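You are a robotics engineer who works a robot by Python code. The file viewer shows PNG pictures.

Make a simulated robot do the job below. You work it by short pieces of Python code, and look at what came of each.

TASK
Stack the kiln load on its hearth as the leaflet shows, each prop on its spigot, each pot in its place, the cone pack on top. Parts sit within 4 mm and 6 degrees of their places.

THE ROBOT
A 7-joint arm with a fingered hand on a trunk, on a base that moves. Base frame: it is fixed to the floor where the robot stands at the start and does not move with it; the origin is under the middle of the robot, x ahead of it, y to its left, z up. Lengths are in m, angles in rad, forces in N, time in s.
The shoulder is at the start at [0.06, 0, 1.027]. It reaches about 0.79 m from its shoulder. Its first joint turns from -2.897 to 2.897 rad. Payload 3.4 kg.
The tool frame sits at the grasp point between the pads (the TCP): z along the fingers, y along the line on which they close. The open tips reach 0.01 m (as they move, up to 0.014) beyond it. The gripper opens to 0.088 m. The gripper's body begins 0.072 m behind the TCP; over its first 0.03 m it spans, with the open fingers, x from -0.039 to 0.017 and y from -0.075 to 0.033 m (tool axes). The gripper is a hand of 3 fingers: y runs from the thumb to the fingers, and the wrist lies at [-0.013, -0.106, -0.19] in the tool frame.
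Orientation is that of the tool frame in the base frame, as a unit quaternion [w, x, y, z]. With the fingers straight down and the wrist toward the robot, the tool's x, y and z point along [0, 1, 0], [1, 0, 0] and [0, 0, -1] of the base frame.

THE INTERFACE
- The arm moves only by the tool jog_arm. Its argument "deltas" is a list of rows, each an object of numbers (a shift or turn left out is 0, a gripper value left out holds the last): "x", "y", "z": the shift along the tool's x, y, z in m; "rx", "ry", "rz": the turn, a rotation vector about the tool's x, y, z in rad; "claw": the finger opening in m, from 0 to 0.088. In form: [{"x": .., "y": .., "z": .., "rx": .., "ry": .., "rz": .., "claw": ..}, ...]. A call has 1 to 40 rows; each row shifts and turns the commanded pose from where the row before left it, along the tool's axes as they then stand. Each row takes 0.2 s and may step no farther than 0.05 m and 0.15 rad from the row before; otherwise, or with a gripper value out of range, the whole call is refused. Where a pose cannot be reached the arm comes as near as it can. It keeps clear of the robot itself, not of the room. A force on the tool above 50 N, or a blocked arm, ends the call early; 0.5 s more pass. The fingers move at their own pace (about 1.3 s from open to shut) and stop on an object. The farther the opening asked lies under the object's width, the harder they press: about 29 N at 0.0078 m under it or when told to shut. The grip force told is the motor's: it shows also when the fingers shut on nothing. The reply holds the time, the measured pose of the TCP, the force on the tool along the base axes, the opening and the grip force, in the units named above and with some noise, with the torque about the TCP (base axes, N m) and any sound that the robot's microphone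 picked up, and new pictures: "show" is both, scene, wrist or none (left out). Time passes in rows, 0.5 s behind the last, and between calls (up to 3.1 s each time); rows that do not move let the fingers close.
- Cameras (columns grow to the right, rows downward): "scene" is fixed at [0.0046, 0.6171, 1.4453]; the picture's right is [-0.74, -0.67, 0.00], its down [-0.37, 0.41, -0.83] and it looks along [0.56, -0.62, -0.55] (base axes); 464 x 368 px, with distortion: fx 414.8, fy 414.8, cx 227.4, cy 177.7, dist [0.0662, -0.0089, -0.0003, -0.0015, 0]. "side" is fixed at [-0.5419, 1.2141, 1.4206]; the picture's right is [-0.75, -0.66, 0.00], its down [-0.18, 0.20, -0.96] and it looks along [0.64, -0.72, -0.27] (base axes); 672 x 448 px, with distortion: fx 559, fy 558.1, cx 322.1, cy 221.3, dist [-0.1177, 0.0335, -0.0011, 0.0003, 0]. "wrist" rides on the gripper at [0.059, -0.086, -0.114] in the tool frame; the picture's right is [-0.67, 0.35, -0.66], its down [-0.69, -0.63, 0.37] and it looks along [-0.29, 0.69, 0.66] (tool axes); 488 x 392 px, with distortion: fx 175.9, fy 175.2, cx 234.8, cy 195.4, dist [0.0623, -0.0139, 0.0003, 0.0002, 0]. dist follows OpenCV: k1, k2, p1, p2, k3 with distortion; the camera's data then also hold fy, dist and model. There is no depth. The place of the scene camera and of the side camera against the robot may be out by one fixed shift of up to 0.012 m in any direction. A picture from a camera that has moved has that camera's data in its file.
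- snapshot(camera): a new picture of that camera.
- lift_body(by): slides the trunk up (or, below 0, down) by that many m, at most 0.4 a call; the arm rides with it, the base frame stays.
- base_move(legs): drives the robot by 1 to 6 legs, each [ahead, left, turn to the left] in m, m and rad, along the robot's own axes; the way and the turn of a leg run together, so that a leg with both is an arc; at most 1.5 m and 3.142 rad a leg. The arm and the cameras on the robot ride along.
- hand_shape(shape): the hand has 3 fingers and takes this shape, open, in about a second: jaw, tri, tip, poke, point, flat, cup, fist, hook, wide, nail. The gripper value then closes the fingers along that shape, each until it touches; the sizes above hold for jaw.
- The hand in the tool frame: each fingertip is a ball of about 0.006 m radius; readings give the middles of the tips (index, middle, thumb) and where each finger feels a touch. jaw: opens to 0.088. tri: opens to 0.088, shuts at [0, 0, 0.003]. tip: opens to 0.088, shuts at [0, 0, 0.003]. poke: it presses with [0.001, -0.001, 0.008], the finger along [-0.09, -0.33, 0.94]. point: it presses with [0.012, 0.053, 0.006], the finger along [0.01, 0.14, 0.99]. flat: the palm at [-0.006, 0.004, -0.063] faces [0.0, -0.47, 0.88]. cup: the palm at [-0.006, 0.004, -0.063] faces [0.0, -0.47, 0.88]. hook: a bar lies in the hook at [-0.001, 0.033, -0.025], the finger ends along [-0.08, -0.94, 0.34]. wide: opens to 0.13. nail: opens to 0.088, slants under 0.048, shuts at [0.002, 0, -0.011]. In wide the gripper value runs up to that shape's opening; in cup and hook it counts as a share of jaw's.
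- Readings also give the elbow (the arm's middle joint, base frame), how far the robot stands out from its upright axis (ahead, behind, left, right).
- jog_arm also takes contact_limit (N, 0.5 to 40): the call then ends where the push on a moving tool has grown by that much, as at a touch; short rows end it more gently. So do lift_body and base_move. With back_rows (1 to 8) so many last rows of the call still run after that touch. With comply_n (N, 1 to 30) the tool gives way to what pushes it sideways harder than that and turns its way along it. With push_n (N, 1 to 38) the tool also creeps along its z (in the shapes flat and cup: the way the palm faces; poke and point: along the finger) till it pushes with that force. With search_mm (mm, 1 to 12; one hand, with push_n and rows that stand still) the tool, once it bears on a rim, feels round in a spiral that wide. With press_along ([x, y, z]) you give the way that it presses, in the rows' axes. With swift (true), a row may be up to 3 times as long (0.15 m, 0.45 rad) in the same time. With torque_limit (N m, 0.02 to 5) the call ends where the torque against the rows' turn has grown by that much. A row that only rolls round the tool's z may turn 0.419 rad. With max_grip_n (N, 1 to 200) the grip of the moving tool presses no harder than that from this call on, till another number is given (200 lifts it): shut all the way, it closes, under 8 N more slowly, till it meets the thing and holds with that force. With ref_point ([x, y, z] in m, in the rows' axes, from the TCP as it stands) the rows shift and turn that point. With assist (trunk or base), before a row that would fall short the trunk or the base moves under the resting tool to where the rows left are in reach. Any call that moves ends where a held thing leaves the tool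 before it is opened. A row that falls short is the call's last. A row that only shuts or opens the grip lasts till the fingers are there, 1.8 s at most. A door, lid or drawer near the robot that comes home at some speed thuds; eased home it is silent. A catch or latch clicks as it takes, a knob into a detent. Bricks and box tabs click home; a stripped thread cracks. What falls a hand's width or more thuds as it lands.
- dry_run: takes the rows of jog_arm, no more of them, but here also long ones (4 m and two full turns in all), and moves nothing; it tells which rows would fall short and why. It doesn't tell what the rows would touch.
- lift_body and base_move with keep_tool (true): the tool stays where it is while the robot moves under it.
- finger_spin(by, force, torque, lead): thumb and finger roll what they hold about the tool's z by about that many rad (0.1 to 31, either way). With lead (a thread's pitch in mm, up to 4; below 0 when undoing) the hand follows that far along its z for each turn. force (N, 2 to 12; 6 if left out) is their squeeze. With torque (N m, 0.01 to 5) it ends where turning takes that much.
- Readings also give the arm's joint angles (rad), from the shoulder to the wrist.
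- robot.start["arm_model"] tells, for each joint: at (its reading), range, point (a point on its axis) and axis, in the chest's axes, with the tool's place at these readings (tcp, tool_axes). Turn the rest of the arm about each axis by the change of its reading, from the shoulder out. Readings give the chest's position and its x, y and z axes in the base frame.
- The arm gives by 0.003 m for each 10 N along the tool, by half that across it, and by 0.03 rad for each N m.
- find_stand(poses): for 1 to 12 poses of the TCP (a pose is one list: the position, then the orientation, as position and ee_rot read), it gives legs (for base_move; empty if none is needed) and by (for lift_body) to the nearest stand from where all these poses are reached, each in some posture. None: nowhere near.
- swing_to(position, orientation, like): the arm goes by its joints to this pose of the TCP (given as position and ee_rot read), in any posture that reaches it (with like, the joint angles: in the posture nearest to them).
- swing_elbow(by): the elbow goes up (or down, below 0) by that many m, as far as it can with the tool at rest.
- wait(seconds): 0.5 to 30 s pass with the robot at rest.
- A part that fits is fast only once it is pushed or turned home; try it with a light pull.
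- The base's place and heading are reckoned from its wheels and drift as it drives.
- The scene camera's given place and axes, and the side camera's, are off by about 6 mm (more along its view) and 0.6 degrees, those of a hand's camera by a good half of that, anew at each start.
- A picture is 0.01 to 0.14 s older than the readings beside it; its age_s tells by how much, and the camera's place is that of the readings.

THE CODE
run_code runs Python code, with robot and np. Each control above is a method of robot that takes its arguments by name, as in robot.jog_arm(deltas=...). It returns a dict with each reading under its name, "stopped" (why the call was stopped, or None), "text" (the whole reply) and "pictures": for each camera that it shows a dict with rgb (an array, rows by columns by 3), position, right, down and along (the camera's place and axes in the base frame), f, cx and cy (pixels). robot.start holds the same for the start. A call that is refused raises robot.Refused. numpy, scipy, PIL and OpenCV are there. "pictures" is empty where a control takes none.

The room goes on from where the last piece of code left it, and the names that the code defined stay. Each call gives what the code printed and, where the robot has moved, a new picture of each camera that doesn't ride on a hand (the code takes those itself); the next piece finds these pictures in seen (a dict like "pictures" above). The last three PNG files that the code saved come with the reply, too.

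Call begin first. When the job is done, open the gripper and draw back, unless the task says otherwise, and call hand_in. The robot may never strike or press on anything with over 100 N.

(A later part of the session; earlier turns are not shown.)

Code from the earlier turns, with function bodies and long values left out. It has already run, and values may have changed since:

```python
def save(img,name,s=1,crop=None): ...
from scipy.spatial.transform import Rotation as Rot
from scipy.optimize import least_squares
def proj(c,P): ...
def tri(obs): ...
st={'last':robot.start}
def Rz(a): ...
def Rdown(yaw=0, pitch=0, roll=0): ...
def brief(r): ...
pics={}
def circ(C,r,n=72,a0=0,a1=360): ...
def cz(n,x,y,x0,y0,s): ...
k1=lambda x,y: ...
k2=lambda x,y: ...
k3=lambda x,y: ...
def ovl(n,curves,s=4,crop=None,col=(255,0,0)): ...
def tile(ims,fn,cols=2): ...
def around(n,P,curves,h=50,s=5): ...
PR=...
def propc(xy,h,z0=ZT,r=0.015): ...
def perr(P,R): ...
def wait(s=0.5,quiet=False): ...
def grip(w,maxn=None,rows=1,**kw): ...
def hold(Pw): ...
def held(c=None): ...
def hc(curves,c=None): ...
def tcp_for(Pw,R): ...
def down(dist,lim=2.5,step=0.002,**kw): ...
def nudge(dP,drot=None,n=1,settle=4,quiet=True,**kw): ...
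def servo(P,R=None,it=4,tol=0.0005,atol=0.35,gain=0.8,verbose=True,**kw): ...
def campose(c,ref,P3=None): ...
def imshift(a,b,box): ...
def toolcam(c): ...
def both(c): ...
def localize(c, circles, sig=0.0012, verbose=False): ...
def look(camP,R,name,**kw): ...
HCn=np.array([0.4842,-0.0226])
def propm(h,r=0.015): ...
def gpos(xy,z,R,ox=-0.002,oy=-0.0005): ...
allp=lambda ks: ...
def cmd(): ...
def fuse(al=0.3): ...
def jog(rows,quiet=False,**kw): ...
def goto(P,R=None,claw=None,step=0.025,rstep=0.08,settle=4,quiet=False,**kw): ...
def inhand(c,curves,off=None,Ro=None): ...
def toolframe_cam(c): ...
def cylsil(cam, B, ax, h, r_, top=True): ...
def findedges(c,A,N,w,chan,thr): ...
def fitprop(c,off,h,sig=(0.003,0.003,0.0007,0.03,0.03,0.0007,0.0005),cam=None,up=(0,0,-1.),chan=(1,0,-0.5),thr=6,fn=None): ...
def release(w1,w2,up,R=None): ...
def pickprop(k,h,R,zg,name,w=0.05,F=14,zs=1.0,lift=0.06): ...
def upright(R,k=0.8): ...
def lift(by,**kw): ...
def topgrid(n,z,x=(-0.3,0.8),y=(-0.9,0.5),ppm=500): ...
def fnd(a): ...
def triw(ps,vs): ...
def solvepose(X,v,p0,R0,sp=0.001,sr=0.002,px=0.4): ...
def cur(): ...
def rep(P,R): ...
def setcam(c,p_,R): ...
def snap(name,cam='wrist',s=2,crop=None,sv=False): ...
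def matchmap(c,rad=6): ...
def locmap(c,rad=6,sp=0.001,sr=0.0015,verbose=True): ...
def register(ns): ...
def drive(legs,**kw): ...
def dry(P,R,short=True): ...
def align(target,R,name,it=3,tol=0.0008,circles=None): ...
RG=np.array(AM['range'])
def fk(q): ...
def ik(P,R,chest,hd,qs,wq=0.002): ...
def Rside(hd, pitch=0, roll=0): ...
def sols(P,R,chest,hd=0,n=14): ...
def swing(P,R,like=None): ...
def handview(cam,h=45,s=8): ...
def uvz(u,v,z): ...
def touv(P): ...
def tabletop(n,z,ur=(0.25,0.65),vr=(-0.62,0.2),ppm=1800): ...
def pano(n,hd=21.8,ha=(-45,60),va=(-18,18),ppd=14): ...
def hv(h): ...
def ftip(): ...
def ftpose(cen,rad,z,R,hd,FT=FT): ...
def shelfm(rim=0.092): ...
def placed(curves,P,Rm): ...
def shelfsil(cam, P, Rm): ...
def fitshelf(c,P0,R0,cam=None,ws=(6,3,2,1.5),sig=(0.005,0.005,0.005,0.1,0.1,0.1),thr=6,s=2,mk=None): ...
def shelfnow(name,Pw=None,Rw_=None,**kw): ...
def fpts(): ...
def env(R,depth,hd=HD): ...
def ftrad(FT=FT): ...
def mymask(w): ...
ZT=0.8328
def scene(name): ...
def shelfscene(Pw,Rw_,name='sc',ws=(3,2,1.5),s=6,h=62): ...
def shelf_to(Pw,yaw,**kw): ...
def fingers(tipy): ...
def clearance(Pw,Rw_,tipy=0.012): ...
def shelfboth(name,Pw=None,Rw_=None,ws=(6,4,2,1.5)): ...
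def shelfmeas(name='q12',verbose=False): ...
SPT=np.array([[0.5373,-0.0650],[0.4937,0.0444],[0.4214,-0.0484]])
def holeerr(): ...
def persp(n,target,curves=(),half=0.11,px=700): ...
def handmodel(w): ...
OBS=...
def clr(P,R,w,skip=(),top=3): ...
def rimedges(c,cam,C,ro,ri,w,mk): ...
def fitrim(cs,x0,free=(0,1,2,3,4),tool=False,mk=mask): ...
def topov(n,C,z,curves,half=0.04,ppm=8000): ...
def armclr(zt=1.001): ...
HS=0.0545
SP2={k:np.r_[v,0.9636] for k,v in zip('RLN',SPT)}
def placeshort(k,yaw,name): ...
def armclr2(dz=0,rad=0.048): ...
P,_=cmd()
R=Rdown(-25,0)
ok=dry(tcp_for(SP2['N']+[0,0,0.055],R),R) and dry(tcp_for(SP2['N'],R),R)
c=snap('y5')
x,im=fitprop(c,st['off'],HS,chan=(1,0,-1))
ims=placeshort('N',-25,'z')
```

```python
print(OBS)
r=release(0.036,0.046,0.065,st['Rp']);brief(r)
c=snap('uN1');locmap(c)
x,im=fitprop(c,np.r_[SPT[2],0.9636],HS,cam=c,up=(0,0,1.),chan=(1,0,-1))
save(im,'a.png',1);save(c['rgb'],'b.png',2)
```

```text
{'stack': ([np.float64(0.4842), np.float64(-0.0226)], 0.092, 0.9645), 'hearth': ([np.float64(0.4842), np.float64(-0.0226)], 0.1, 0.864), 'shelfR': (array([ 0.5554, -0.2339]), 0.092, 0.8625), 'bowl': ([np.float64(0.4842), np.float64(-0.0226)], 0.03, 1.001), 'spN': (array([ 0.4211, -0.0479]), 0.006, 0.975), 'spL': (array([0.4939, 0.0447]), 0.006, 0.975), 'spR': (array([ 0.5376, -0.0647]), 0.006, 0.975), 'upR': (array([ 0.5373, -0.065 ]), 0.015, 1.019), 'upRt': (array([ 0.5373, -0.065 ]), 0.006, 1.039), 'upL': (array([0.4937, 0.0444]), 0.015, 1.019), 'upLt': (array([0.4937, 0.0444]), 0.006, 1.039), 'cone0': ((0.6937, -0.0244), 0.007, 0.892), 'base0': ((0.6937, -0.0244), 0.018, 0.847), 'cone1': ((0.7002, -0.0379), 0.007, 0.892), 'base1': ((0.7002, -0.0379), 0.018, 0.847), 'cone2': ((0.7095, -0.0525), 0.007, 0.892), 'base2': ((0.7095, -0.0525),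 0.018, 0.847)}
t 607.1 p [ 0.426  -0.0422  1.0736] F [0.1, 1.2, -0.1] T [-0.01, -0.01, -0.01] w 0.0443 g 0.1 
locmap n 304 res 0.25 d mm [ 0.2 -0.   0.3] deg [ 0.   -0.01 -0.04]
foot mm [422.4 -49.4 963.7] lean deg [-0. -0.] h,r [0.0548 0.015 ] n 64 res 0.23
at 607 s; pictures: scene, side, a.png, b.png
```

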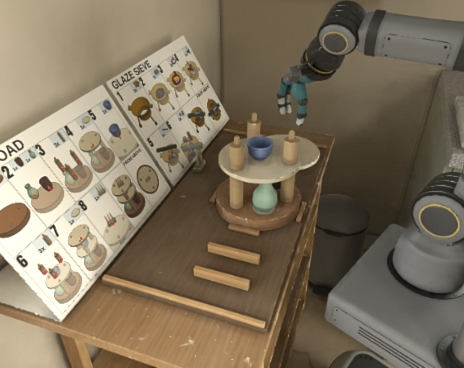

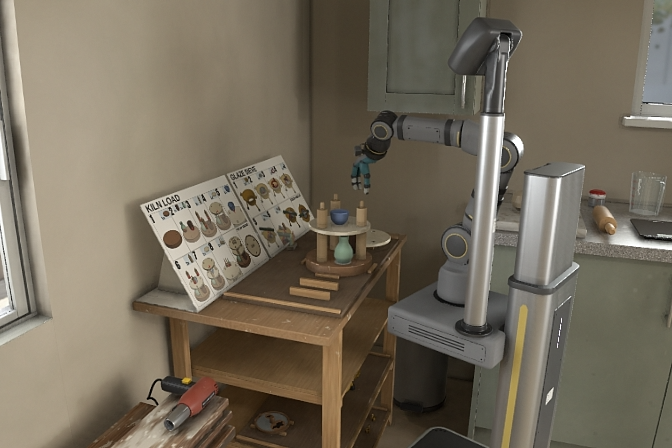

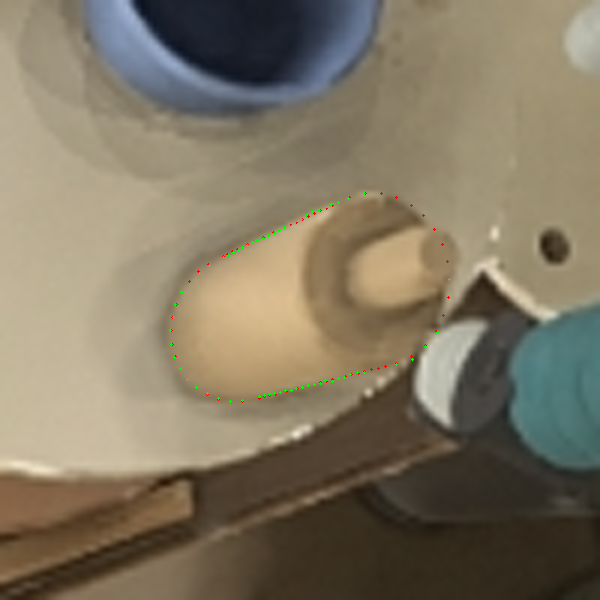

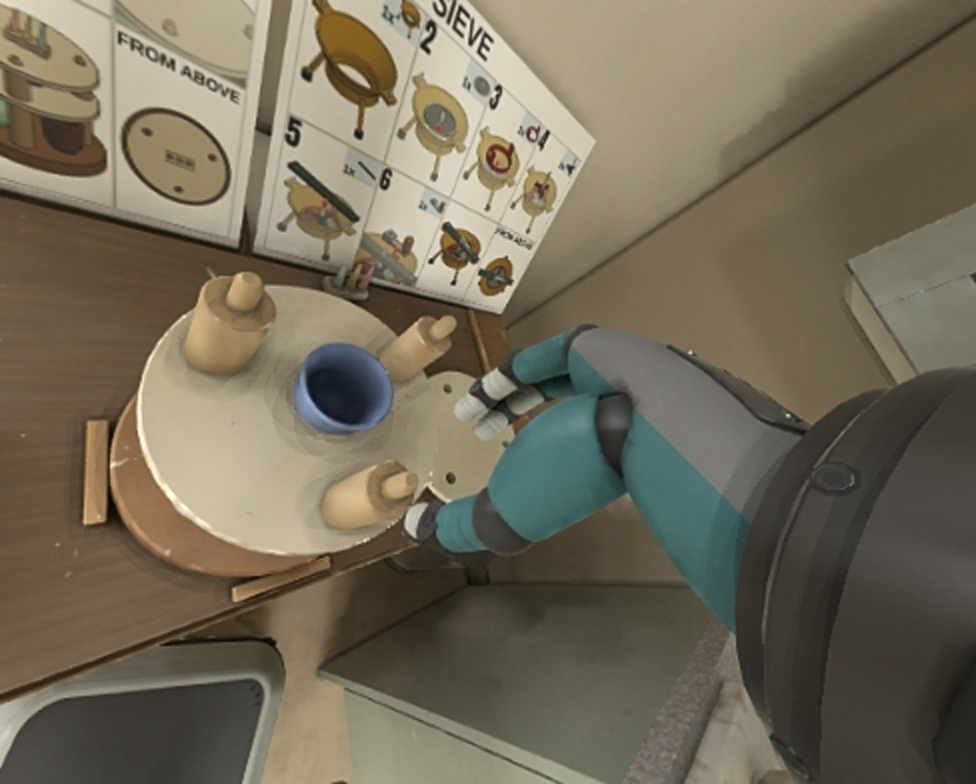

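```python
OBS['upN']=(np.array([0.4224,-0.0494]),0.015,1.019);OBS['upNt']=(np.array([0.4224,-0.0494]),0.006,1.039)
ims=[]
FT3=np.array([[0.5378,-0.0663],[0.4939,0.0429],[0.4224,-0.0494]])
for p in FT3:
    x,im=fitprop(c,np.r_[p,0.9636],HS,cam=c,up=(0,0,1.),chan=(1,0,-1))
    ims.append(around(c,np.r_[p,1.0],[circ([p[0],p[1],0.9636],0.015,36),circ([p[0],p[1],1.0185],0.015,36),circ([p[0],p[1],1.0385],0.0045,16)],h=40,s=6))
save(np.hstack(ims),'a.png',1)
print(st['last']['joint angles'],st['last']['chest position'],st['W'])
```

```text
foot mm [538.9 -67.  963.6] lean deg [-1.4  1.3] h,r [0.0541 0.0151] n 68 res 0.33
foot mm [495.   44.3 963.6] lean deg [-1.  -0.1] h,r [0.0544 0.015 ] n 51 res 0.28
foot mm [422.4 -49.4 963.7] lean deg [-0.1 -0. ] h,r [0.0548 0.015 ] n 64 res 0.25
[-0.002, -0.457, 0.255, 1.976, -0.314, 1.126, 0.763] [0.0521, -0.098, 0.9708] (array([[ 1.    ,  0.0081,  0.    ],
       [-0.0081,  1.    ,  0.    ],
       [ 0.    ,  0.    ,  1.    ]]), array([-0.0004, -0.0019,  0.    ]))
at 607 s; pictures: a.png
```

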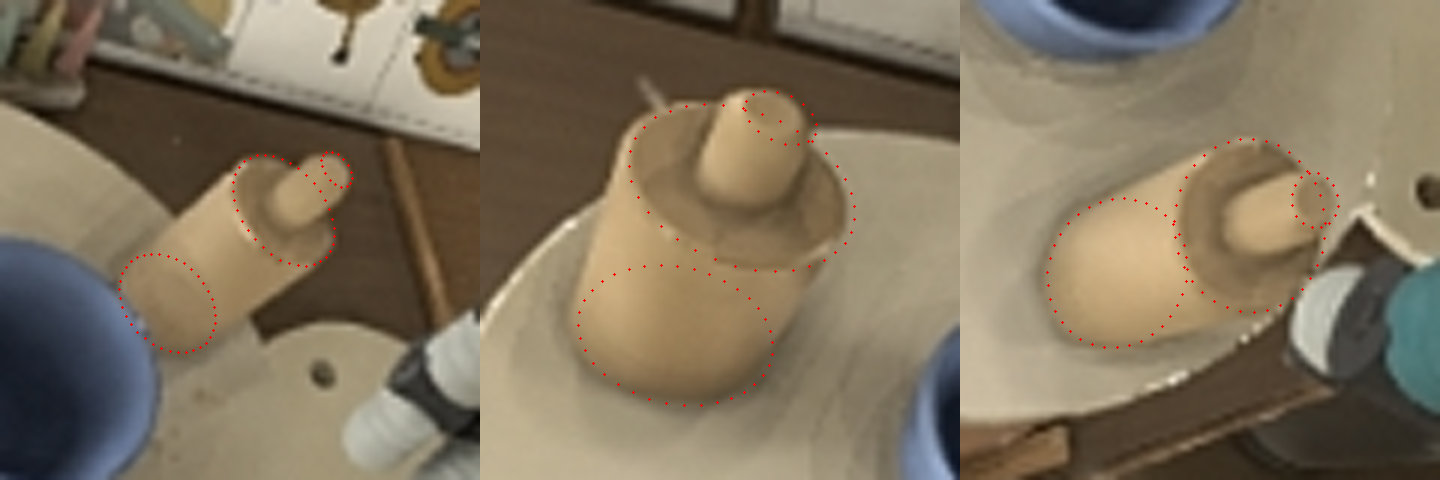

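```python
SPT=np.array([[0.5379,-0.0661],[0.4944,0.0438],[0.4224,-0.0494]])
for k,p in zip('RLN',SPT): OBS['up'+k]=(p,0.015,1.019);OBS['up'+k+'t']=(p,0.006,1.039)
print(fk(st['last']['joint angles'])[2]);print(RG)
print(st['last']['text'])
def fore(q,chest,hd,obs=None,rad=0.048):
    pts=fk(q)[2];A=Rz(hd);E,E2,Wr=[chest+A@pts[i] for i in(3,4,5)];t=np.linspace(0,1,30)[:,None];W=E2+t*(Wr-E2);out={}
    for k,(c_,rd,zt) in (obs or OBS).items():
        a=np.hypot(*(W[:,:2]-c_).T)-rd;b=W[:,2]-zt;out[k]=(np.where((a>0)&(b>0),np.hypot(a,b),np.maximum(a,b))-rad).min()
    return [(k,round(float(v)*1000)) for k,v in sorted(out.items(),key=lambda t:t[1])[:2]],E.round(2)
CP=np.array([0.702,-0.038,0.843])
O2=dict(OBS);O2['top']=(np.array(HCn),0.092,1.029)
for yaw in(-60.6,29.4,119.4):
    R=Rdown(yaw);print('yaw',yaw,clr(CP,R,0.07,skip=('cone0','cone1','cone2','base0','base1','base2')))
    for bx,by in((0.056,-0.094),(0.02,0.0),(0.09,-0.17)):
        for cz in(0.97,1.05,1.12):
            ch=np.array([bx,by,cz]);q,e=ik(CP,R,ch,0,np.array([0.1,0,0,1.2,0,0.9,0.0]))
            print('  ',ch,q.round(2),'e %.3f'%e,fore(q,ch,0),fore(q,ch,0,O2)[0][0])
```

```text
[[ 0.0606 -0.0002 -0.1532]
 [ 0.0607 -0.0002  0.0003]
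 [ 0.0263 -0.0003  0.0705]
 [-0.0243  0.0082  0.2487]
 [ 0.0701  0.0349  0.2865]
 [ 0.2753  0.0842  0.2946]
 [ 0.3128  0.0664  0.2382]]
[[-2.8623  2.8623]
 [-1.4661  2.0595]
 [-2.5656  2.5656]
 [ 0.0349  2.5656]
 [-2.8623  2.8623]
 [-2.0071  2.0071]
 [-3.002   3.002 ]]
t: 607.1
position: [0.426, -0.0422, 1.0736]
ee_rot: [-0.003, 0.841, 0.54, -0.005]
wrist_force: [0.1, 1.2, -0.1]
mean force: [-0.11, -0.04, 0.37]
wrist_torque: [-0.01, -0.01, -0.01]
gripper_width: 0.0443
grasp_force: 0.1
shape: jaw
fingertips: [[0.0055, 0.0297, 0.0037], [-0.0085, 0.0288, 0.0048], [0.0003, -0.029, 0.003]]
joint angles: [-0.002, -0.457, 0.255, 1.976, -0.314, 1.126, 0.763]
elbow: [0.0282, -0.087, 1.2189]
joints allow a turn about the tool's z of: [1.396, -2.443]
trunk travel left (down, up): [-0.444, 0.146]
robot x, y, heading: [0.0563, -0.0943, 0.005]
stands out: [0.423, 0.272, 0.259, 0.259]
chest position: [0.0521, -0.098, 0.9708]
chest axes: [[1.0, 0.0086, 0.0007], [-0.0086, 1.0, -0.0007], [-0.0008, 0.0006, 1.0]]
yaw -60.6 [('leaflet', 20), ('stack', 46), ('upL', 72)]
   [ 0.056 -0.094  0.97 ] [-0.56  1.06 -0.67  0.89 -0.05  1.11  1.33] e 0.000 ([('upLt', -23), ('upL', -5)], array([0.33, 0.02, 1.07])) ('top', -24)
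   [ 0.056 -0.094  1.05 ] [-0.54  1.17 -0.58  0.93 -0.12  0.98  1.44] e 0.000 ([('upLt', -1), ('upL', 14)], array([0.34, 0.02, 1.13])) ('top', -11)
   [ 0.056 -0.094  1.12 ] [-0.47  1.31 -0.45  0.86 -0.26  0.92  1.57] e 0.000 ([('upLt', 14), ('upL', 27)], array([0.36, 0.01, 1.16])) ('top', -4)
   [0.02 0.   0.97] [-0.24  1.15 -0.48  0.64 -0.17  1.12  1.21] e 0.000 ([('upLt', -32), ('upL', -14)], array([0.33, 0.04, 1.05])) ('upLt', -32)
   [0.02 0.   1.05] [-0.22  1.25 -0.36  0.69 -0.3   0.99  1.34] e 0.000 ([('upLt', -9), ('upL', 7)], array([0.33, 0.04, 1.1 ])) ('top', -15)
   [0.02 0.   1.12] [-0.15  1.42 -0.21  0.58 -0.48  0.96  1.45] e 0.000 ([('upLt', 2), ('upL', 17)], array([0.34, 0.03, 1.13])) ('top', -10)
   [ 0.09 -0.17  0.97] [-0.77  1.05 -0.75  0.96 -0.01  1.17  1.43] e 0.000 ([('upLt', -18), ('upL', -3)], array([ 0.34, -0.02,  1.08])) ('top', -25)
   [ 0.09 -0.17  1.05] [-0.75  1.17 -0.68  0.99 -0.03  1.04  1.53] e 0.000 ([('upLt', 2), ('upL', 16)], array([ 0.35, -0.02,  1.13])) ('top', -13)
   [ 0.09 -0.17  1.12] [-0.68  1.3  -0.56  0.93 -0.14  0.97  1.65] e 0.000 ([('upLt', 17), ('upL', 29)], array([ 0.36, -0.02,  1.16])) ('top', -5)
yaw 29.4 [('leaflet', -9), ('stack', -7), ('upR', 14)]
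   [ 0.056 -0.094  0.97 ] [ 0.24  0.79  0.36  1.26  0.14  0.57 -0.66] e 0.000 ([('upRt', -2), ('upR', 3)], array([ 0.32, -0.13,  1.13])) ('top', -11)
   [ 0.056 -0.094  1.05 ] [ 0.21  0.93  0.31  1.28  0.26  0.42 -0.81] e 0.000 ([('upRt', 5), ('upR', 10)], array([ 0.34, -0.13,  1.18])) ('top', -3)
   [ 0.056 -0.094  1.12 ] [ 0.19  1.09  0.28  1.23  0.38  0.32 -0.97] e 0.000 ([('upRt', 10), ('upR', 14)], array([ 0.36, -0.13,  1.21])) ('top', 2)
   [0.02 0.   0.97] [ 0.32  1.01  0.29  0.86  0.23  0.81 -0.85] e 0.000 ([('upRt', -21), ('upR', -12)], array([ 0.31, -0.07,  1.08])) ('top', -26)
   [0.02 0.   1.05] [ 0.28  1.12  0.2   0.89  0.4   0.68 -1.  ] e 0.000 ([('upRt', -14), ('upR', -3)], array([ 0.32, -0.06,  1.13])) ('top', -16)
   [0.02 0.   1.12] [ 0.24  1.29  0.13  0.82  0.54  0.61 -1.13] e 0.000 ([('upRt', -9), ('upR', 2)], array([ 0.33, -0.06,  1.16])) ('top', -11)
   [ 0.09 -0.17  0.97] [ 0.07  0.67  0.31  1.45  0.1   0.45 -0.48] e 0.000 ([('upRt', 8), ('upR', 10)], array([ 0.34, -0.17,  1.15])) ('top', -3)
   [ 0.09 -0.17  1.05] [ 0.05  0.82  0.28  1.47  0.2   0.28 -0.61] e 0.000 ([('upRt', 14), ('upR', 16)], array([ 0.36, -0.17,  1.2 ])) ('top', 4)
   [ 0.09 -0.17  1.12] [ 0.06  1.    0.29  1.42  0.28  0.16 -0.74] e 0.000 ([('upRt', 18), ('upR', 19)], array([ 0.39, -0.17,  1.23])) ('top', 7)
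yaw 119.4 [('leaflet', 25), ('hearth', 82), ('stack', 90)]
   [ 0.056 -0.094  0.97 ] [ 0.09  1.33  0.29  0.24  0.29  1.7  -2.04] e 0.053 ([('upR', -4), ('upRt', 2)], array([ 0.38, -0.11,  1.  ])) ('top', -40)
   [ 0.056 -0.094  1.05 ] [ 0.11  1.47  0.44  0.24  0.12  1.59 -2.09] e 0.051 ([('upRt', 7), ('upR', 10)], array([ 0.38, -0.11,  1.05])) ('top', -13)
   [ 0.056 -0.094  1.12 ] [ 0.11  1.58  0.51  0.24  0.03  1.48 -2.14] e 0.054 ([('upRt', 17), ('upR', 25)], array([ 0.38, -0.11,  1.09])) ('top', 8)
   [0.02 0.   0.97] [ 0.25  1.34  0.48  0.24  0.06  1.65 -2.16] e 0.086 ([('upR', -27), ('upRt', -27)], array([ 0.34, -0.05,  1.  ])) ('top', -43)
   [0.02 0.   1.05] [ 0.23  1.45  0.33  0.24  0.18  1.55 -2.23] e 0.083 ([('upRt', -21), ('upNt', -9)], array([ 0.34, -0.05,  1.05])) ('upRt', -21)
   [0.02 0.   1.12] [ 0.24  1.57  0.45  0.24  0.04  1.44 -2.27] e 0.085 ([('upRt', -7), ('upR', 8)], array([ 0.34, -0.05,  1.09])) ('upRt', -7)
   [ 0.09 -0.17  0.97] [-0.03  1.33  0.33  0.24  0.28  1.71 -1.92] e 0.031 ([('upR', 22), ('upRt', 29)], array([ 0.41, -0.15,  1.  ])) ('top', -7)
   [ 0.09 -0.17  1.05] [-0.01  1.47  0.45  0.24  0.14  1.6  -1.98] e 0.028 ([('upR', 32), ('upRt', 33)], array([ 0.41, -0.15,  1.04])) ('top', 7)
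   [ 0.09 -0.17  1.12] [-0.01  1.59  0.5   0.24  0.08  1.49 -2.03] e 0.032 ([('upRt', 41), ('upR', 45)], array([ 0.41, -0.15,  1.08])) ('top', 25)
at 607 s; pictures: none, as the robot has not moved
```

```python
SK=('cone0','cone1','cone2','base0','base1','base2')
for roll in(-20,-12,12,20):
    R=Rdown(119.4,0,roll);Wp=CP+R@np.array([-0.013,-0.106,-0.19]);print('roll',roll,'wrist',Wp.round(3),clr(CP,R,0.07,skip=SK))
    if touv(Wp[:2])[0]>0.65: continue
    for bx,by in((0.056,-0.094),(0.07,-0.14),(0.08,-0.16)):
        for cz in(1.03,1.1):
            ch=np.array([bx-0.004,by-0.003,cz]);q,e=ik(CP,R,ch,0,np.array([0.0,1.2,0.3,0.7,0,1.4,-1.9]))
            print('  ',ch,q.round(2),'e %.3f'%e,fore(q,ch,0,O2))
c=pics['uN1']
ims=[around(n,[0.702,-0.038,0.86],[],h=35,s=6) for n in('y3','y4','s2','t2','ya','c2','c6','uN1')]
save(np.vstack([np.hstack(ims[:4]),np.hstack(ims[4:])]),'a.png',1)
```

```text
roll -20 wrist [ 0.708 -0.156  1.026] [('leaflet', 24), ('shelfR', 58), ('hearth', 73)]
   [ 0.052 -0.097  1.03 ] [ 0.17  1.46  0.54  0.24  0.17  1.52 -2.29] e 0.016 ([('top', -12), ('upR', 23)], array([ 0.37, -0.12,  1.03]))
   [ 0.052 -0.097  1.1  ] [ 0.17  1.59  0.62  0.24  0.09  1.42 -2.36] e 0.019 ([('top', 3), ('upR', 30)], array([ 0.37, -0.12,  1.07]))
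   [ 0.066 -0.143  1.03 ] [ 0.09  1.46  0.52  0.25  0.2   1.51 -2.23] e 0.004 ([('top', 5), ('upR', 36)], array([ 0.39, -0.15,  1.03]))
   [ 0.066 -0.143  1.1  ] [ 0.08  1.58  0.47  0.25  0.25  1.41 -2.31] e 0.007 ([('top', 16), ('upR', 42)], array([ 0.39, -0.15,  1.07]))
   [ 0.076 -0.163  1.03 ] [ 0.18  1.4   0.84  0.48 -0.11  1.4  -2.15] e 0.000 ([('top', 35), ('upR', 60)], array([ 0.4 , -0.19,  1.05]))
   [ 0.076 -0.163  1.1  ] [ 0.09  1.57  0.67  0.3   0.04  1.38 -2.26] e 0.001 ([('top', 29), ('upR', 53)], array([ 0.4 , -0.16,  1.07]))
roll -12 wrist [ 0.731 -0.143  1.032] [('leaflet', 24), ('shelfR', 76), ('hearth', 77)]
   [ 0.052 -0.097  1.03 ] [ 0.14  1.45  0.48  0.24  0.17  1.55 -2.2 ] e 0.030 ([('top', -16), ('upR', 15)], array([ 0.37, -0.12,  1.03]))
   [ 0.052 -0.097  1.1  ] [ 0.14  1.57  0.51  0.24  0.12  1.45 -2.26] e 0.033 ([('top', 2), ('upRt', 23)], array([ 0.37, -0.12,  1.07]))
   [ 0.066 -0.143  1.03 ] [ 0.06  1.45  0.46  0.24  0.2   1.55 -2.13] e 0.019 ([('top', -2), ('upR', 28)], array([ 0.39, -0.14,  1.03]))
   [ 0.066 -0.143  1.1  ] [ 0.06  1.56  0.44  0.24  0.21  1.44 -2.21] e 0.022 ([('top', 13), ('upRt', 36)], array([ 0.39, -0.14,  1.07]))
   [ 0.076 -0.163  1.03 ] [ 0.03  1.45  0.47  0.24  0.2   1.55 -2.1 ] e 0.013 ([('top', 6), ('upR', 35)], array([ 0.4 , -0.15,  1.03]))
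   [ 0.076 -0.163  1.1  ] [ 0.02  1.57  0.45  0.24  0.21  1.44 -2.18] e 0.015 ([('top', 20), ('upRt', 43)], array([ 0.4 , -0.15,  1.07]))
roll 12 wrist [ 0.8   -0.105  1.026] [('leaflet', 18), ('hearth', 87), ('stack', 95)]
roll 20 wrist [ 0.821 -0.092  1.017] [('leaflet', -8), ('hearth', 88), ('stack', 96)]
at 607 s; pictures: a.png
```

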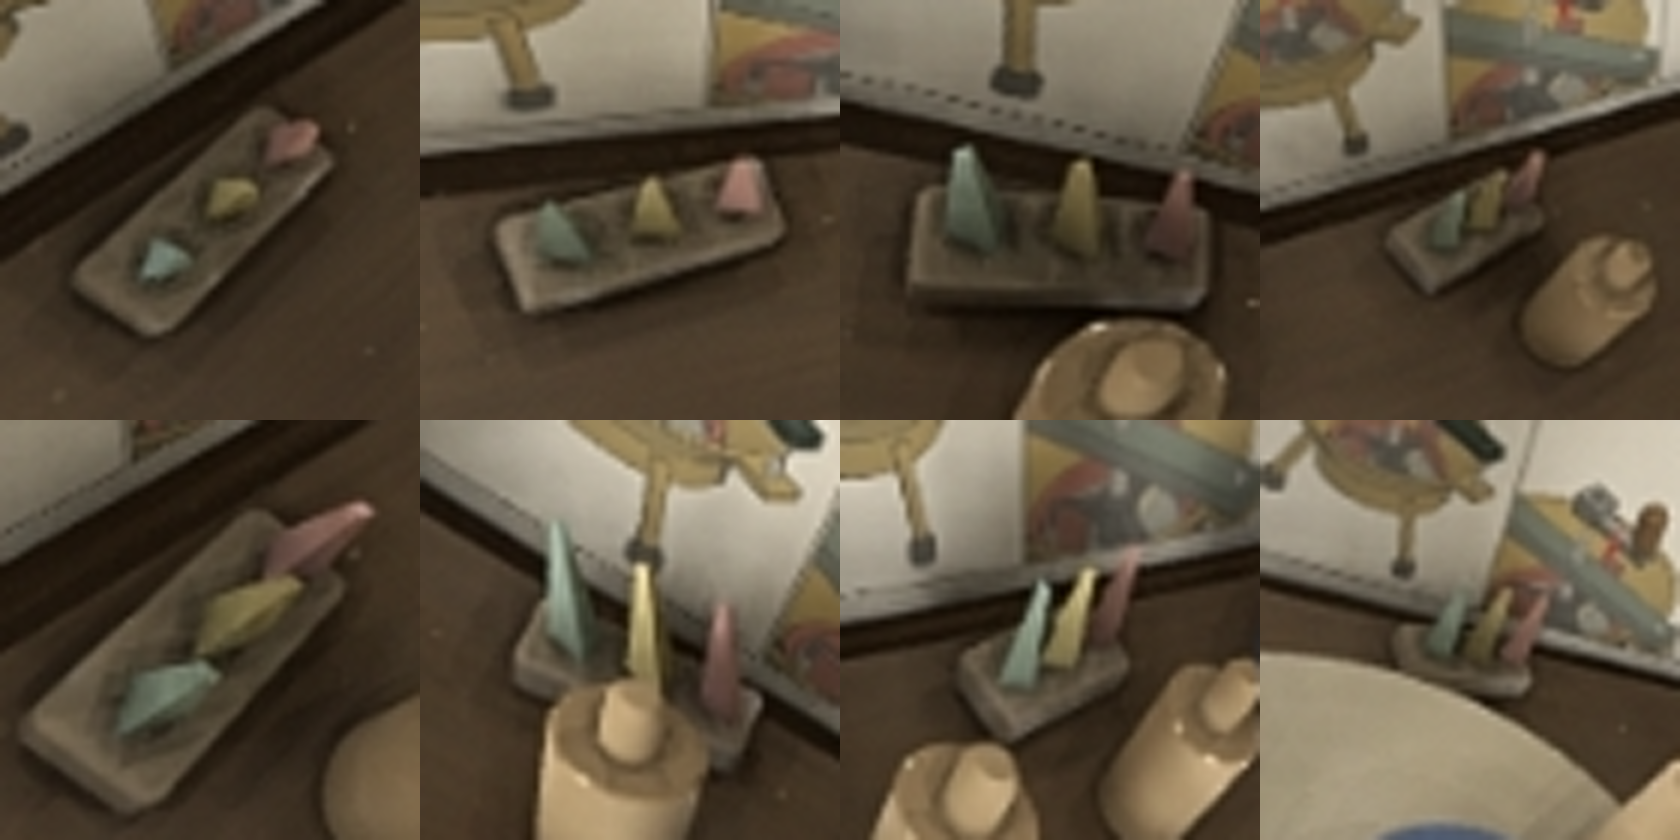

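```python
cl={'y3':[(72,280),(150,337),(337,160),(268,101)],'y4':[(74,220),(104,314),(370,238),(333,153)],'s2':[(77,183),(66,281),(372,289),(377,207)],'ya':[(18,312),(128,394),(347,175),(258,86)]}
def packc(x):
    a=hv(x[3])[:3] if len(hv(0))==3 else np.r_[hv(x[3]),0];b=np.cross([0,0,1],a);C=np.array(x[:3])
    return np.array([C-a*x[4]/2+b*x[5]/2,C-a*x[4]/2-b*x[5]/2,C+a*x[4]/2-b*x[5]/2,C+a*x[4]/2+b*x[5]/2])
def f(x):
    o=[]
    for n,uv in cl.items():
        c=pics[n];u=np.round(proj(c,[0.702,-0.038,0.86])[0])-35
        o.append((proj(c,packc(x))-((np.array(uv)+.5)/6-.5+u)).ravel())
    return np.concatenate(o)
o=least_squares(f,[0.702,-0.038,0.847,-60,0.054,0.024],x_scale=[1e-3]*3+[1,1e-3,1e-3],loss='soft_l1');print(o.x,np.abs(o.fun).mean());PK=o.x
def packm(x,h=0.012):
    C=packc(x);t=np.linspace(0,1,9)[:,None];T=np.vstack([C[i]*(1-t)+C[(i+1)%4]*t for i in range(4)]);return [T,C-[0,0,h]]
ims=[around(n,[0.702,-0.038,0.86],packm(PK,PK[2]-ZT),h=35,s=6) for n in('y3','y4','s2','t2','ya','c2','c6','uN1')]
save(np.vstack([np.hstack(ims[:4]),np.hstack(ims[4:])]),'a.png',1)
def ikq3(P,R,chest,hd,qs,q3):
    Rb=Rz(hd);P=Rb.T@(np.array(P)-chest);R=Rb.T@R
    def f(q):
        p_,r_,_=fk(q);return np.r_[p_-P,0.2*Rot.from_matrix(r_@R.T).as_rotvec(),0.05*(q[2]-q3)]
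    o=least_squares(f,np.clip(qs,RG[:,0]+1e-3,RG[:,1]-1e-3),bounds=(RG[:,0],RG[:,1]),max_nfev=80);return o.x,np.linalg.norm(o.fun[:6])
for roll in(0,):
  R=Rdown(PK[3],0,roll)
  for cz in(1.05,1.11):
    ch=np.array([0.052,-0.098,cz])
    for q3 in(-1.6,-1.2,-0.8,-0.4,0,0.4):
        q,e=ikq3(CP,R,ch,0,np.array([-0.5,1.2,q3,0.9,0,0.9,1.4]),q3);print(cz,q.round(2),'e %.3f'%e,fore(q,ch,0),fore(q,ch,0,O2)[0][0])
```

```text
[  0.7037  -0.0424   0.8434 -59.6596   0.053    0.0225] 0.7069317702823568
1.05 [-0.76  1.62 -1.6   0.89  1.09  1.18  1.02] e 0.000 ([('upLt', -31), ('upL', -31)], array([0.33, 0.06, 1.04])) ('top', -43)
1.05 [-0.72  1.42 -1.2   0.89  0.62  1.05  1.14] e 0.000 ([('upLt', -24), ('upL', -9)], array([0.33, 0.05, 1.08])) ('top', -25)
1.05 [-0.61  1.25 -0.8   0.89  0.14  0.99  1.33] e 0.000 ([('upLt', -10), ('upL', 6)], array([0.34, 0.03, 1.11])) ('top', -16)
1.05 [-0.45  1.15 -0.4   0.89 -0.32  1.    1.51] e 0.000 ([('upLt', 2), ('upL', 17)], array([ 0.34, -0.  ,  1.13])) ('top', -12)
1.05 [-0.27  1.12 -0.    0.89 -0.73  1.07  1.65] e 0.000 ([('upLt', 12), ('upL', 23)], array([ 0.35, -0.03,  1.13])) ('top', -11)
1.05 [-0.09  1.15  0.4   0.89 -1.1   1.18  1.75] e 0.000 ([('upLt', 20), ('upRt', 26)], array([ 0.36, -0.06,  1.13])) ('top', -14)
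1.11 [-0.73  1.74 -1.6   0.83  1.15  1.12  1.09] e 0.000 ([('upLt', -33), ('upL', -21)], array([0.33, 0.05, 1.07])) ('top', -34)
1.11 [-0.7   1.55 -1.2   0.83  0.68  0.99  1.2 ] e 0.000 ([('upLt', -16), ('upL', -1)], array([0.33, 0.04, 1.1 ])) ('top', -19)
1.11 [-0.59  1.39 -0.8   0.83  0.18  0.93  1.38] e 0.000 ([('upLt', 0), ('upL', 15)], array([0.34, 0.03, 1.13])) ('top', -10)
1.11 [-0.44  1.29 -0.4   0.83 -0.31  0.94  1.57] e 0.000 ([('upLt', 12), ('upL', 25)], array([0.35, 0.  , 1.15])) ('top', -6)
1.11 [-0.27  1.26 -0.    0.84 -0.76  1.01  1.72] e 0.000 ([('upLt', 21), ('upL', 32)], array([ 0.36, -0.03,  1.16])) ('top', -6)
1.11 [-0.1   1.29  0.4   0.84 -1.16  1.13  1.81] e 0.000 ([('upLt', 27), ('upRt', 33)], array([ 0.37, -0.06,  1.15])) ('top', -9)
at 607 s; pictures: a.png
```

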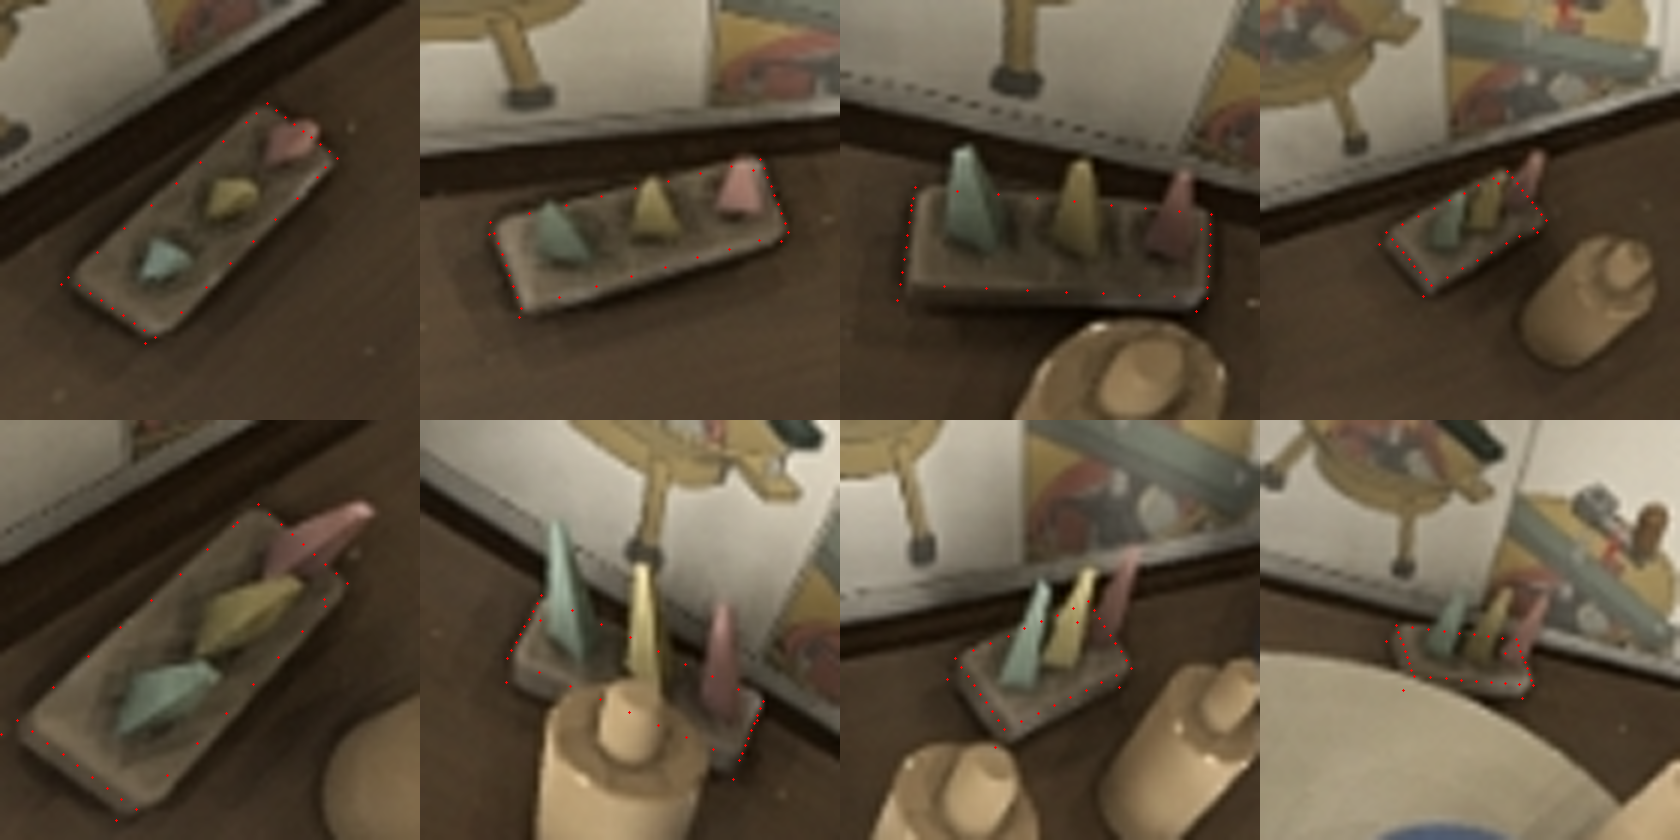

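```python
lift(0.125)
Rk=Rdown(-59.7)
P1=np.array([0.60,-0.04,1.12]);P2=np.array([0.675,-0.042,1.0])
if dry(P1,Rk):
    goto(P1,Rk,claw=0.068);armclr2()
    print(clr(P2,Rk,0.068))
    if dry(P2,Rk):
        goto(P2,Rk,step=0.015);armclr2()
        c=snap('k1',sv=True);locmap(c)
        save(around(c,PK[:3],packm(PK,0.011),h=40,s=8),'a.png',1)
print(st['last']['joint angles'],st['last']['chest position'])
print(clr([0.7037,-0.0424,0.8435],Rk,0.068,skip=('base0','base1','base2'),top=5),clr([0.7037,-0.0424,0.8435],Rk,0.05,skip=('base0','base1','base2'),top=5))
```

```text
t 609.1 p [ 0.4257 -0.0434  1.1987] F [-0.2, 0.8, -0.5] T [0.02, -0.02, 0.03] w 0.0443 g 0.1 
every row is in reach
t 612.2 p [ 0.5991 -0.0329  1.1208] F [0.8, 0.2, 0.4] T [0.01, 0.0, 0.03] w 0.0704 g 0.0 
   err mm [ 1.5 -0.3 -0.8] deg [-0.36  0.02  0.13]
forearm [('upLt', 225), ('upNt', 240), ('upRt', 242)] elbow [ 0.25  -0.083  1.318]
[('stack', 80), ('cone2', 100), ('upRt', 103)]
every row is in reach
t 615.0 p [ 0.6765 -0.035   1.0005] F [-0.5, 0.7, -0.7] T [-0.02, -0.02, 0.0] w 0.0704 g 0.1 
   err mm [-0.8  0.4 -0.5] deg [0.05 0.25 0.02]
forearm [('upLt', 129), ('upRt', 138), ('upL', 145)] elbow [ 0.324 -0.068  1.246]
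locmap n 94 res 0.64 d mm [0.9 0.1 0.5] deg [-0.01 -0.01 -0.  ]
[-0.099, 0.831, 0.326, 1.07, -0.93, 1.258, 1.653] [0.0527, -0.0976, 1.0947]
[('cone0', 2), ('cone2', 8), ('cone1', 13), ('leaflet', 20), ('stack', 45)] [('cone0', -3), ('cone2', 7), ('cone1', 11), ('leaflet', 20), ('stack', 45)]
at 615 s; pictures: scene, side, k1.png, a.png
```

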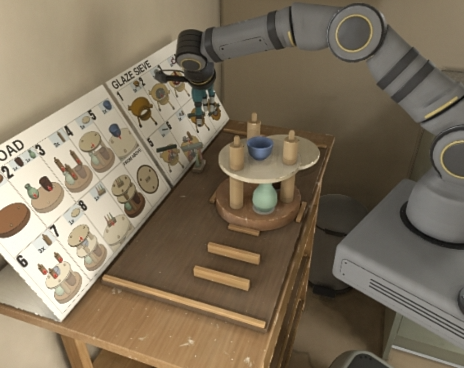

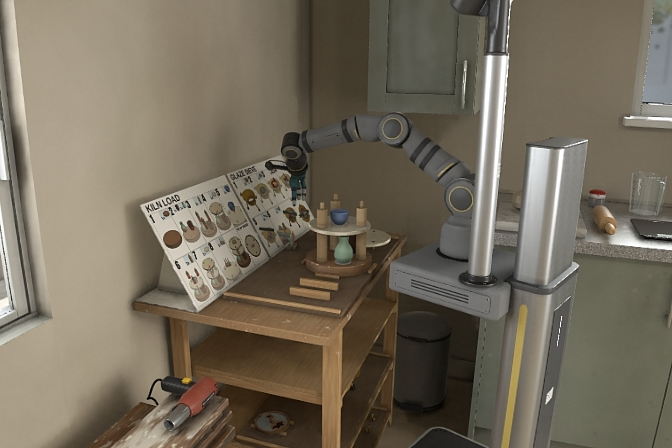

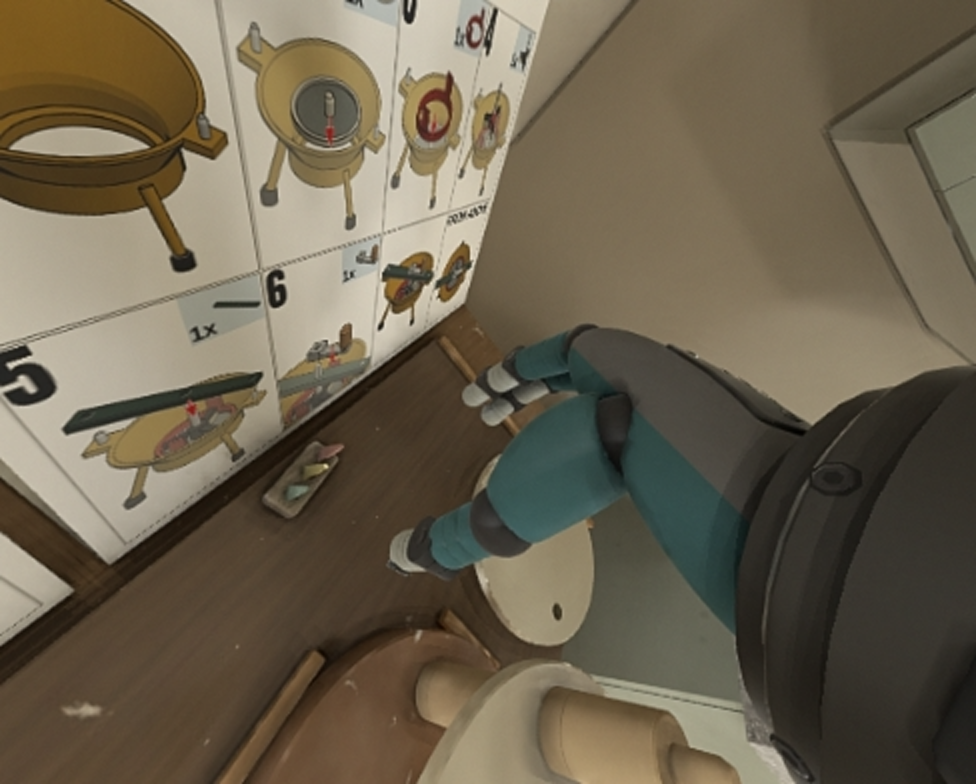

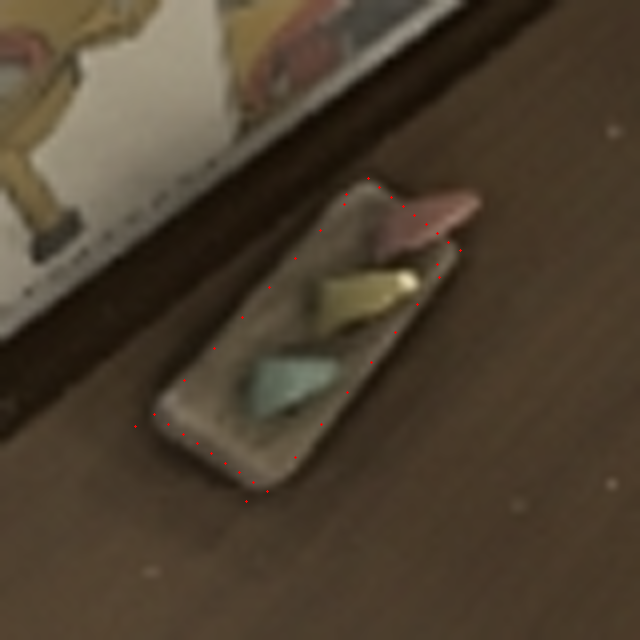

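```python
Pk=np.array([0.7037,-0.0424,0.8438])
print(clr(Pk+[0,0,0.07],Rk,0.068))
goto(Pk+[0,0,0.072],Rk,step=0.012);armclr2();armclr2(-0.072)
c=snap('k2');locmap(c)
save(np.hstack([around(n,PK[:3]+[0,0,0.015],packm(PK,0.011),h=45,s=8) for n in('k1','k2')]),'a.png',1)
print([np.round(proj(pics[n],PK[:3]+[0,0,0.015])[0])-45 for n in('k1','k2')])
```

```text
[('cone0', 18), ('cone2', 22), ('cone1', 28)]
t 617.5 p [ 0.7041 -0.0352  0.9164] F [-0.4, 0.4, 0.1] T [-0.02, 0.02, 0.0] w 0.0704 g 0.2 
   err mm [ 0.3  0.4 -0.6] deg [0.05 0.25 0.02]
forearm [('upLt', 71), ('upRt', 75), ('upL', 84)] elbow [ 0.355 -0.06   1.186]
forearm [('upLt', 40), ('upRt', 46), ('upL', 47)] elbow [ 0.355 -0.06   1.186]
locmap n 10 res 1.38 d mm [ 0.6 -1.1  0.7] deg [-0.01 -0.01 -0.01]
[array([111., 191.]), array([149., 196.])]
at 618 s; pictures: scene, side, a.png
```

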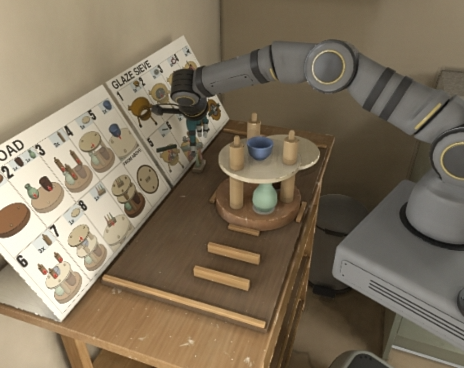

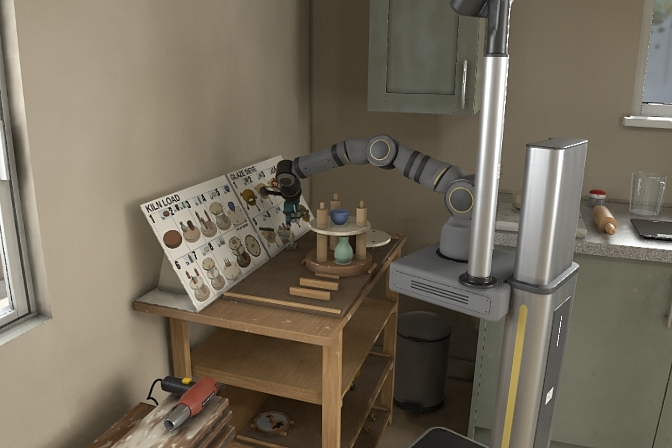

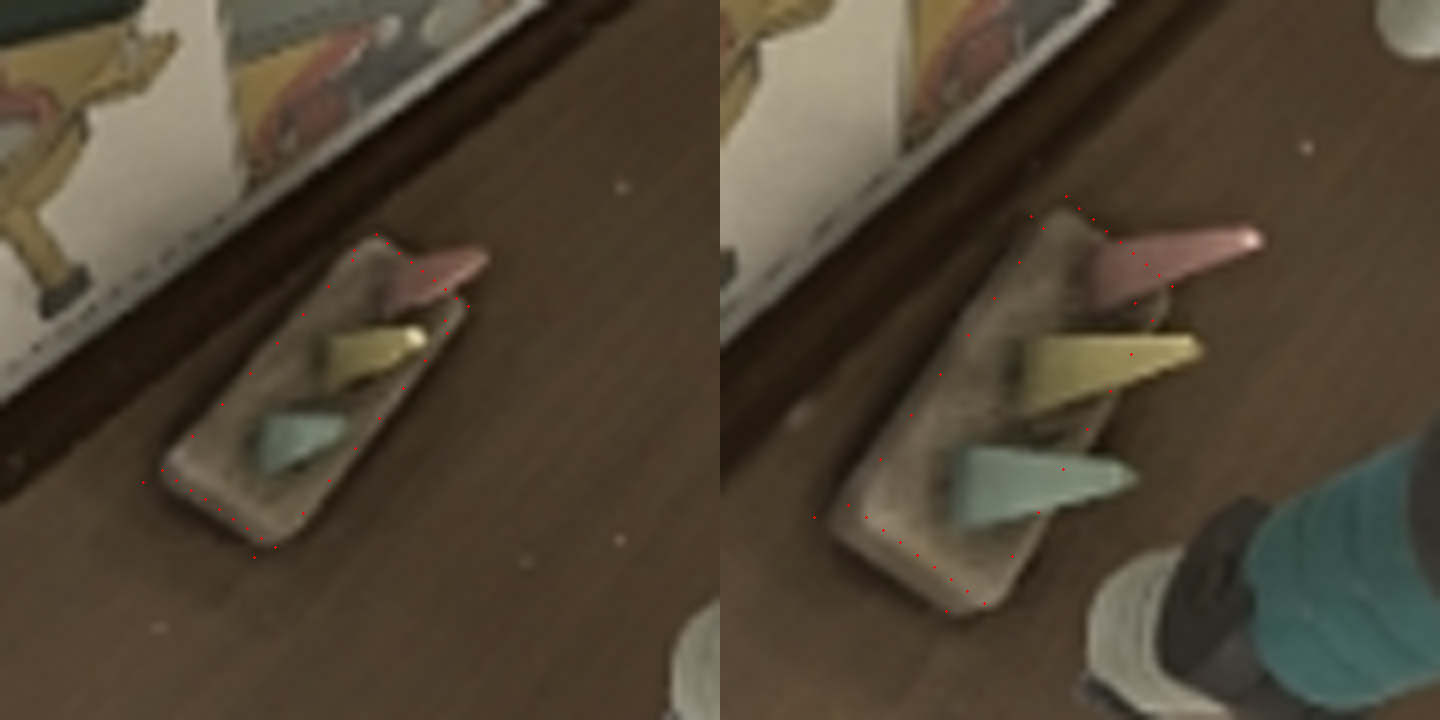

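```python
c=pics['k2'];setcam(c,c['p0'],c['R0'])
def px(n,uv,s,org): return pics[n],(np.array(uv)+.5)/s-.5+org
def o6(n): return np.round(proj(pics[n],[0.702,-0.038,0.86])[0])-35
TP={'g':[(346,428),(415,478),(125,147),(135,102),(203,160)],'y':[(422,337),(480,347),(243,160),(221,144),(250,148)],'r':[(487,257),(540,239),(345,172),(303,183),(290,135)]}
a_=Rz(PK[3]);TIP={}
for k,v in TP.items():
    P,res=tri([px('k1',v[0],8,[111,191]),px('k2',v[1],8,[149,196]),px('s2',v[2],6,o6('s2')),px('c2',v[3],6,o6('c2')),px('c6',v[4],6,o6('c6'))]);TIP[k]=a_.T@(P-np.r_[PK[:2],ZT]);print(k,P,TIP[k]*1000,res)
def coneclr(P,R,w):
    X,r_=handmodel(w);W=(np.array(P)+X@R.T-np.r_[PK[:2],ZT])@Rz(PK[3]);out={}
    for k,b in zip('gyr',(-0.015,0,0.015)):
        t=np.linspace(0,1,12)[:,None];A=np.array([b,0,0.012])*(1-t)+TIP[k]*t;ra=0.006*(1-t[:,0])+0.0015*t[:,0]
        out[k]=round(float((np.linalg.norm(W[:,None]-A[None],axis=2)-r_[:,None]-ra[None]).min()*1000),1)
    return out
Pk=np.r_[PK[:2],0.8438]+0.0015*Rk[:,0]
print(coneclr(Pk,Rk,0.07),coneclr(Pk,Rk,0.049),st['last']['fingertips'])
goto(Pk+[0,0,0.03],Rk,step=0.008,contact_limit=3);armclr2(-0.03)
c=snap('k3');save(around(c,PK[:3]+[0,0,0.015],packm(PK,0.011),h=60,s=7),'a.png',1)
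```

```text
g [ 0.6922 -0.0238  0.8903] [-21.8392  -0.554   57.5069] [[-0.1, 0.5], [0.7, -2.8], [-0.9, 0.5], [-0.2, -0.8], [-0.1, 0.8]]
y [ 0.7009 -0.0386  0.8897] [-4.7234 -0.5258 56.8727] [[-0.6, 0.7], [0.8, -1.9], [-0.9, 0.8], [0.0, -0.1], [-0.1, -0.2]]
r [ 0.7095 -0.0531  0.8892] [12.1103 -0.3972 56.3585] [[-1.0, 0.8], [0.2, -1.5], [-0.7, 0.8], [-0.4, 0.3], [0.6, -1.0]]
{'g': 6.4, 'y': 16.9, 'r': 10.7} {'g': 3.0, 'y': 16.9, 'r': 5.0} [[0.0047, 0.0394, 0.0033], [-0.0092, 0.04, 0.0041], [0.0, -0.0402, 0.003]]
t 620.1 p [ 0.7054 -0.0331  0.8744] F [-0.3, -0.3, 0.0] T [-0.01, 0.03, -0.01] w 0.0704 g 0.1 
   err mm [ 0.2 -0.9 -0.6] deg [0.05 0.25 0.02]
forearm [('upLt', 33), ('upRt', 40), ('upL', 41)] elbow [ 0.361 -0.056  1.164]
at 620 s; pictures: scene, side, a.png
```

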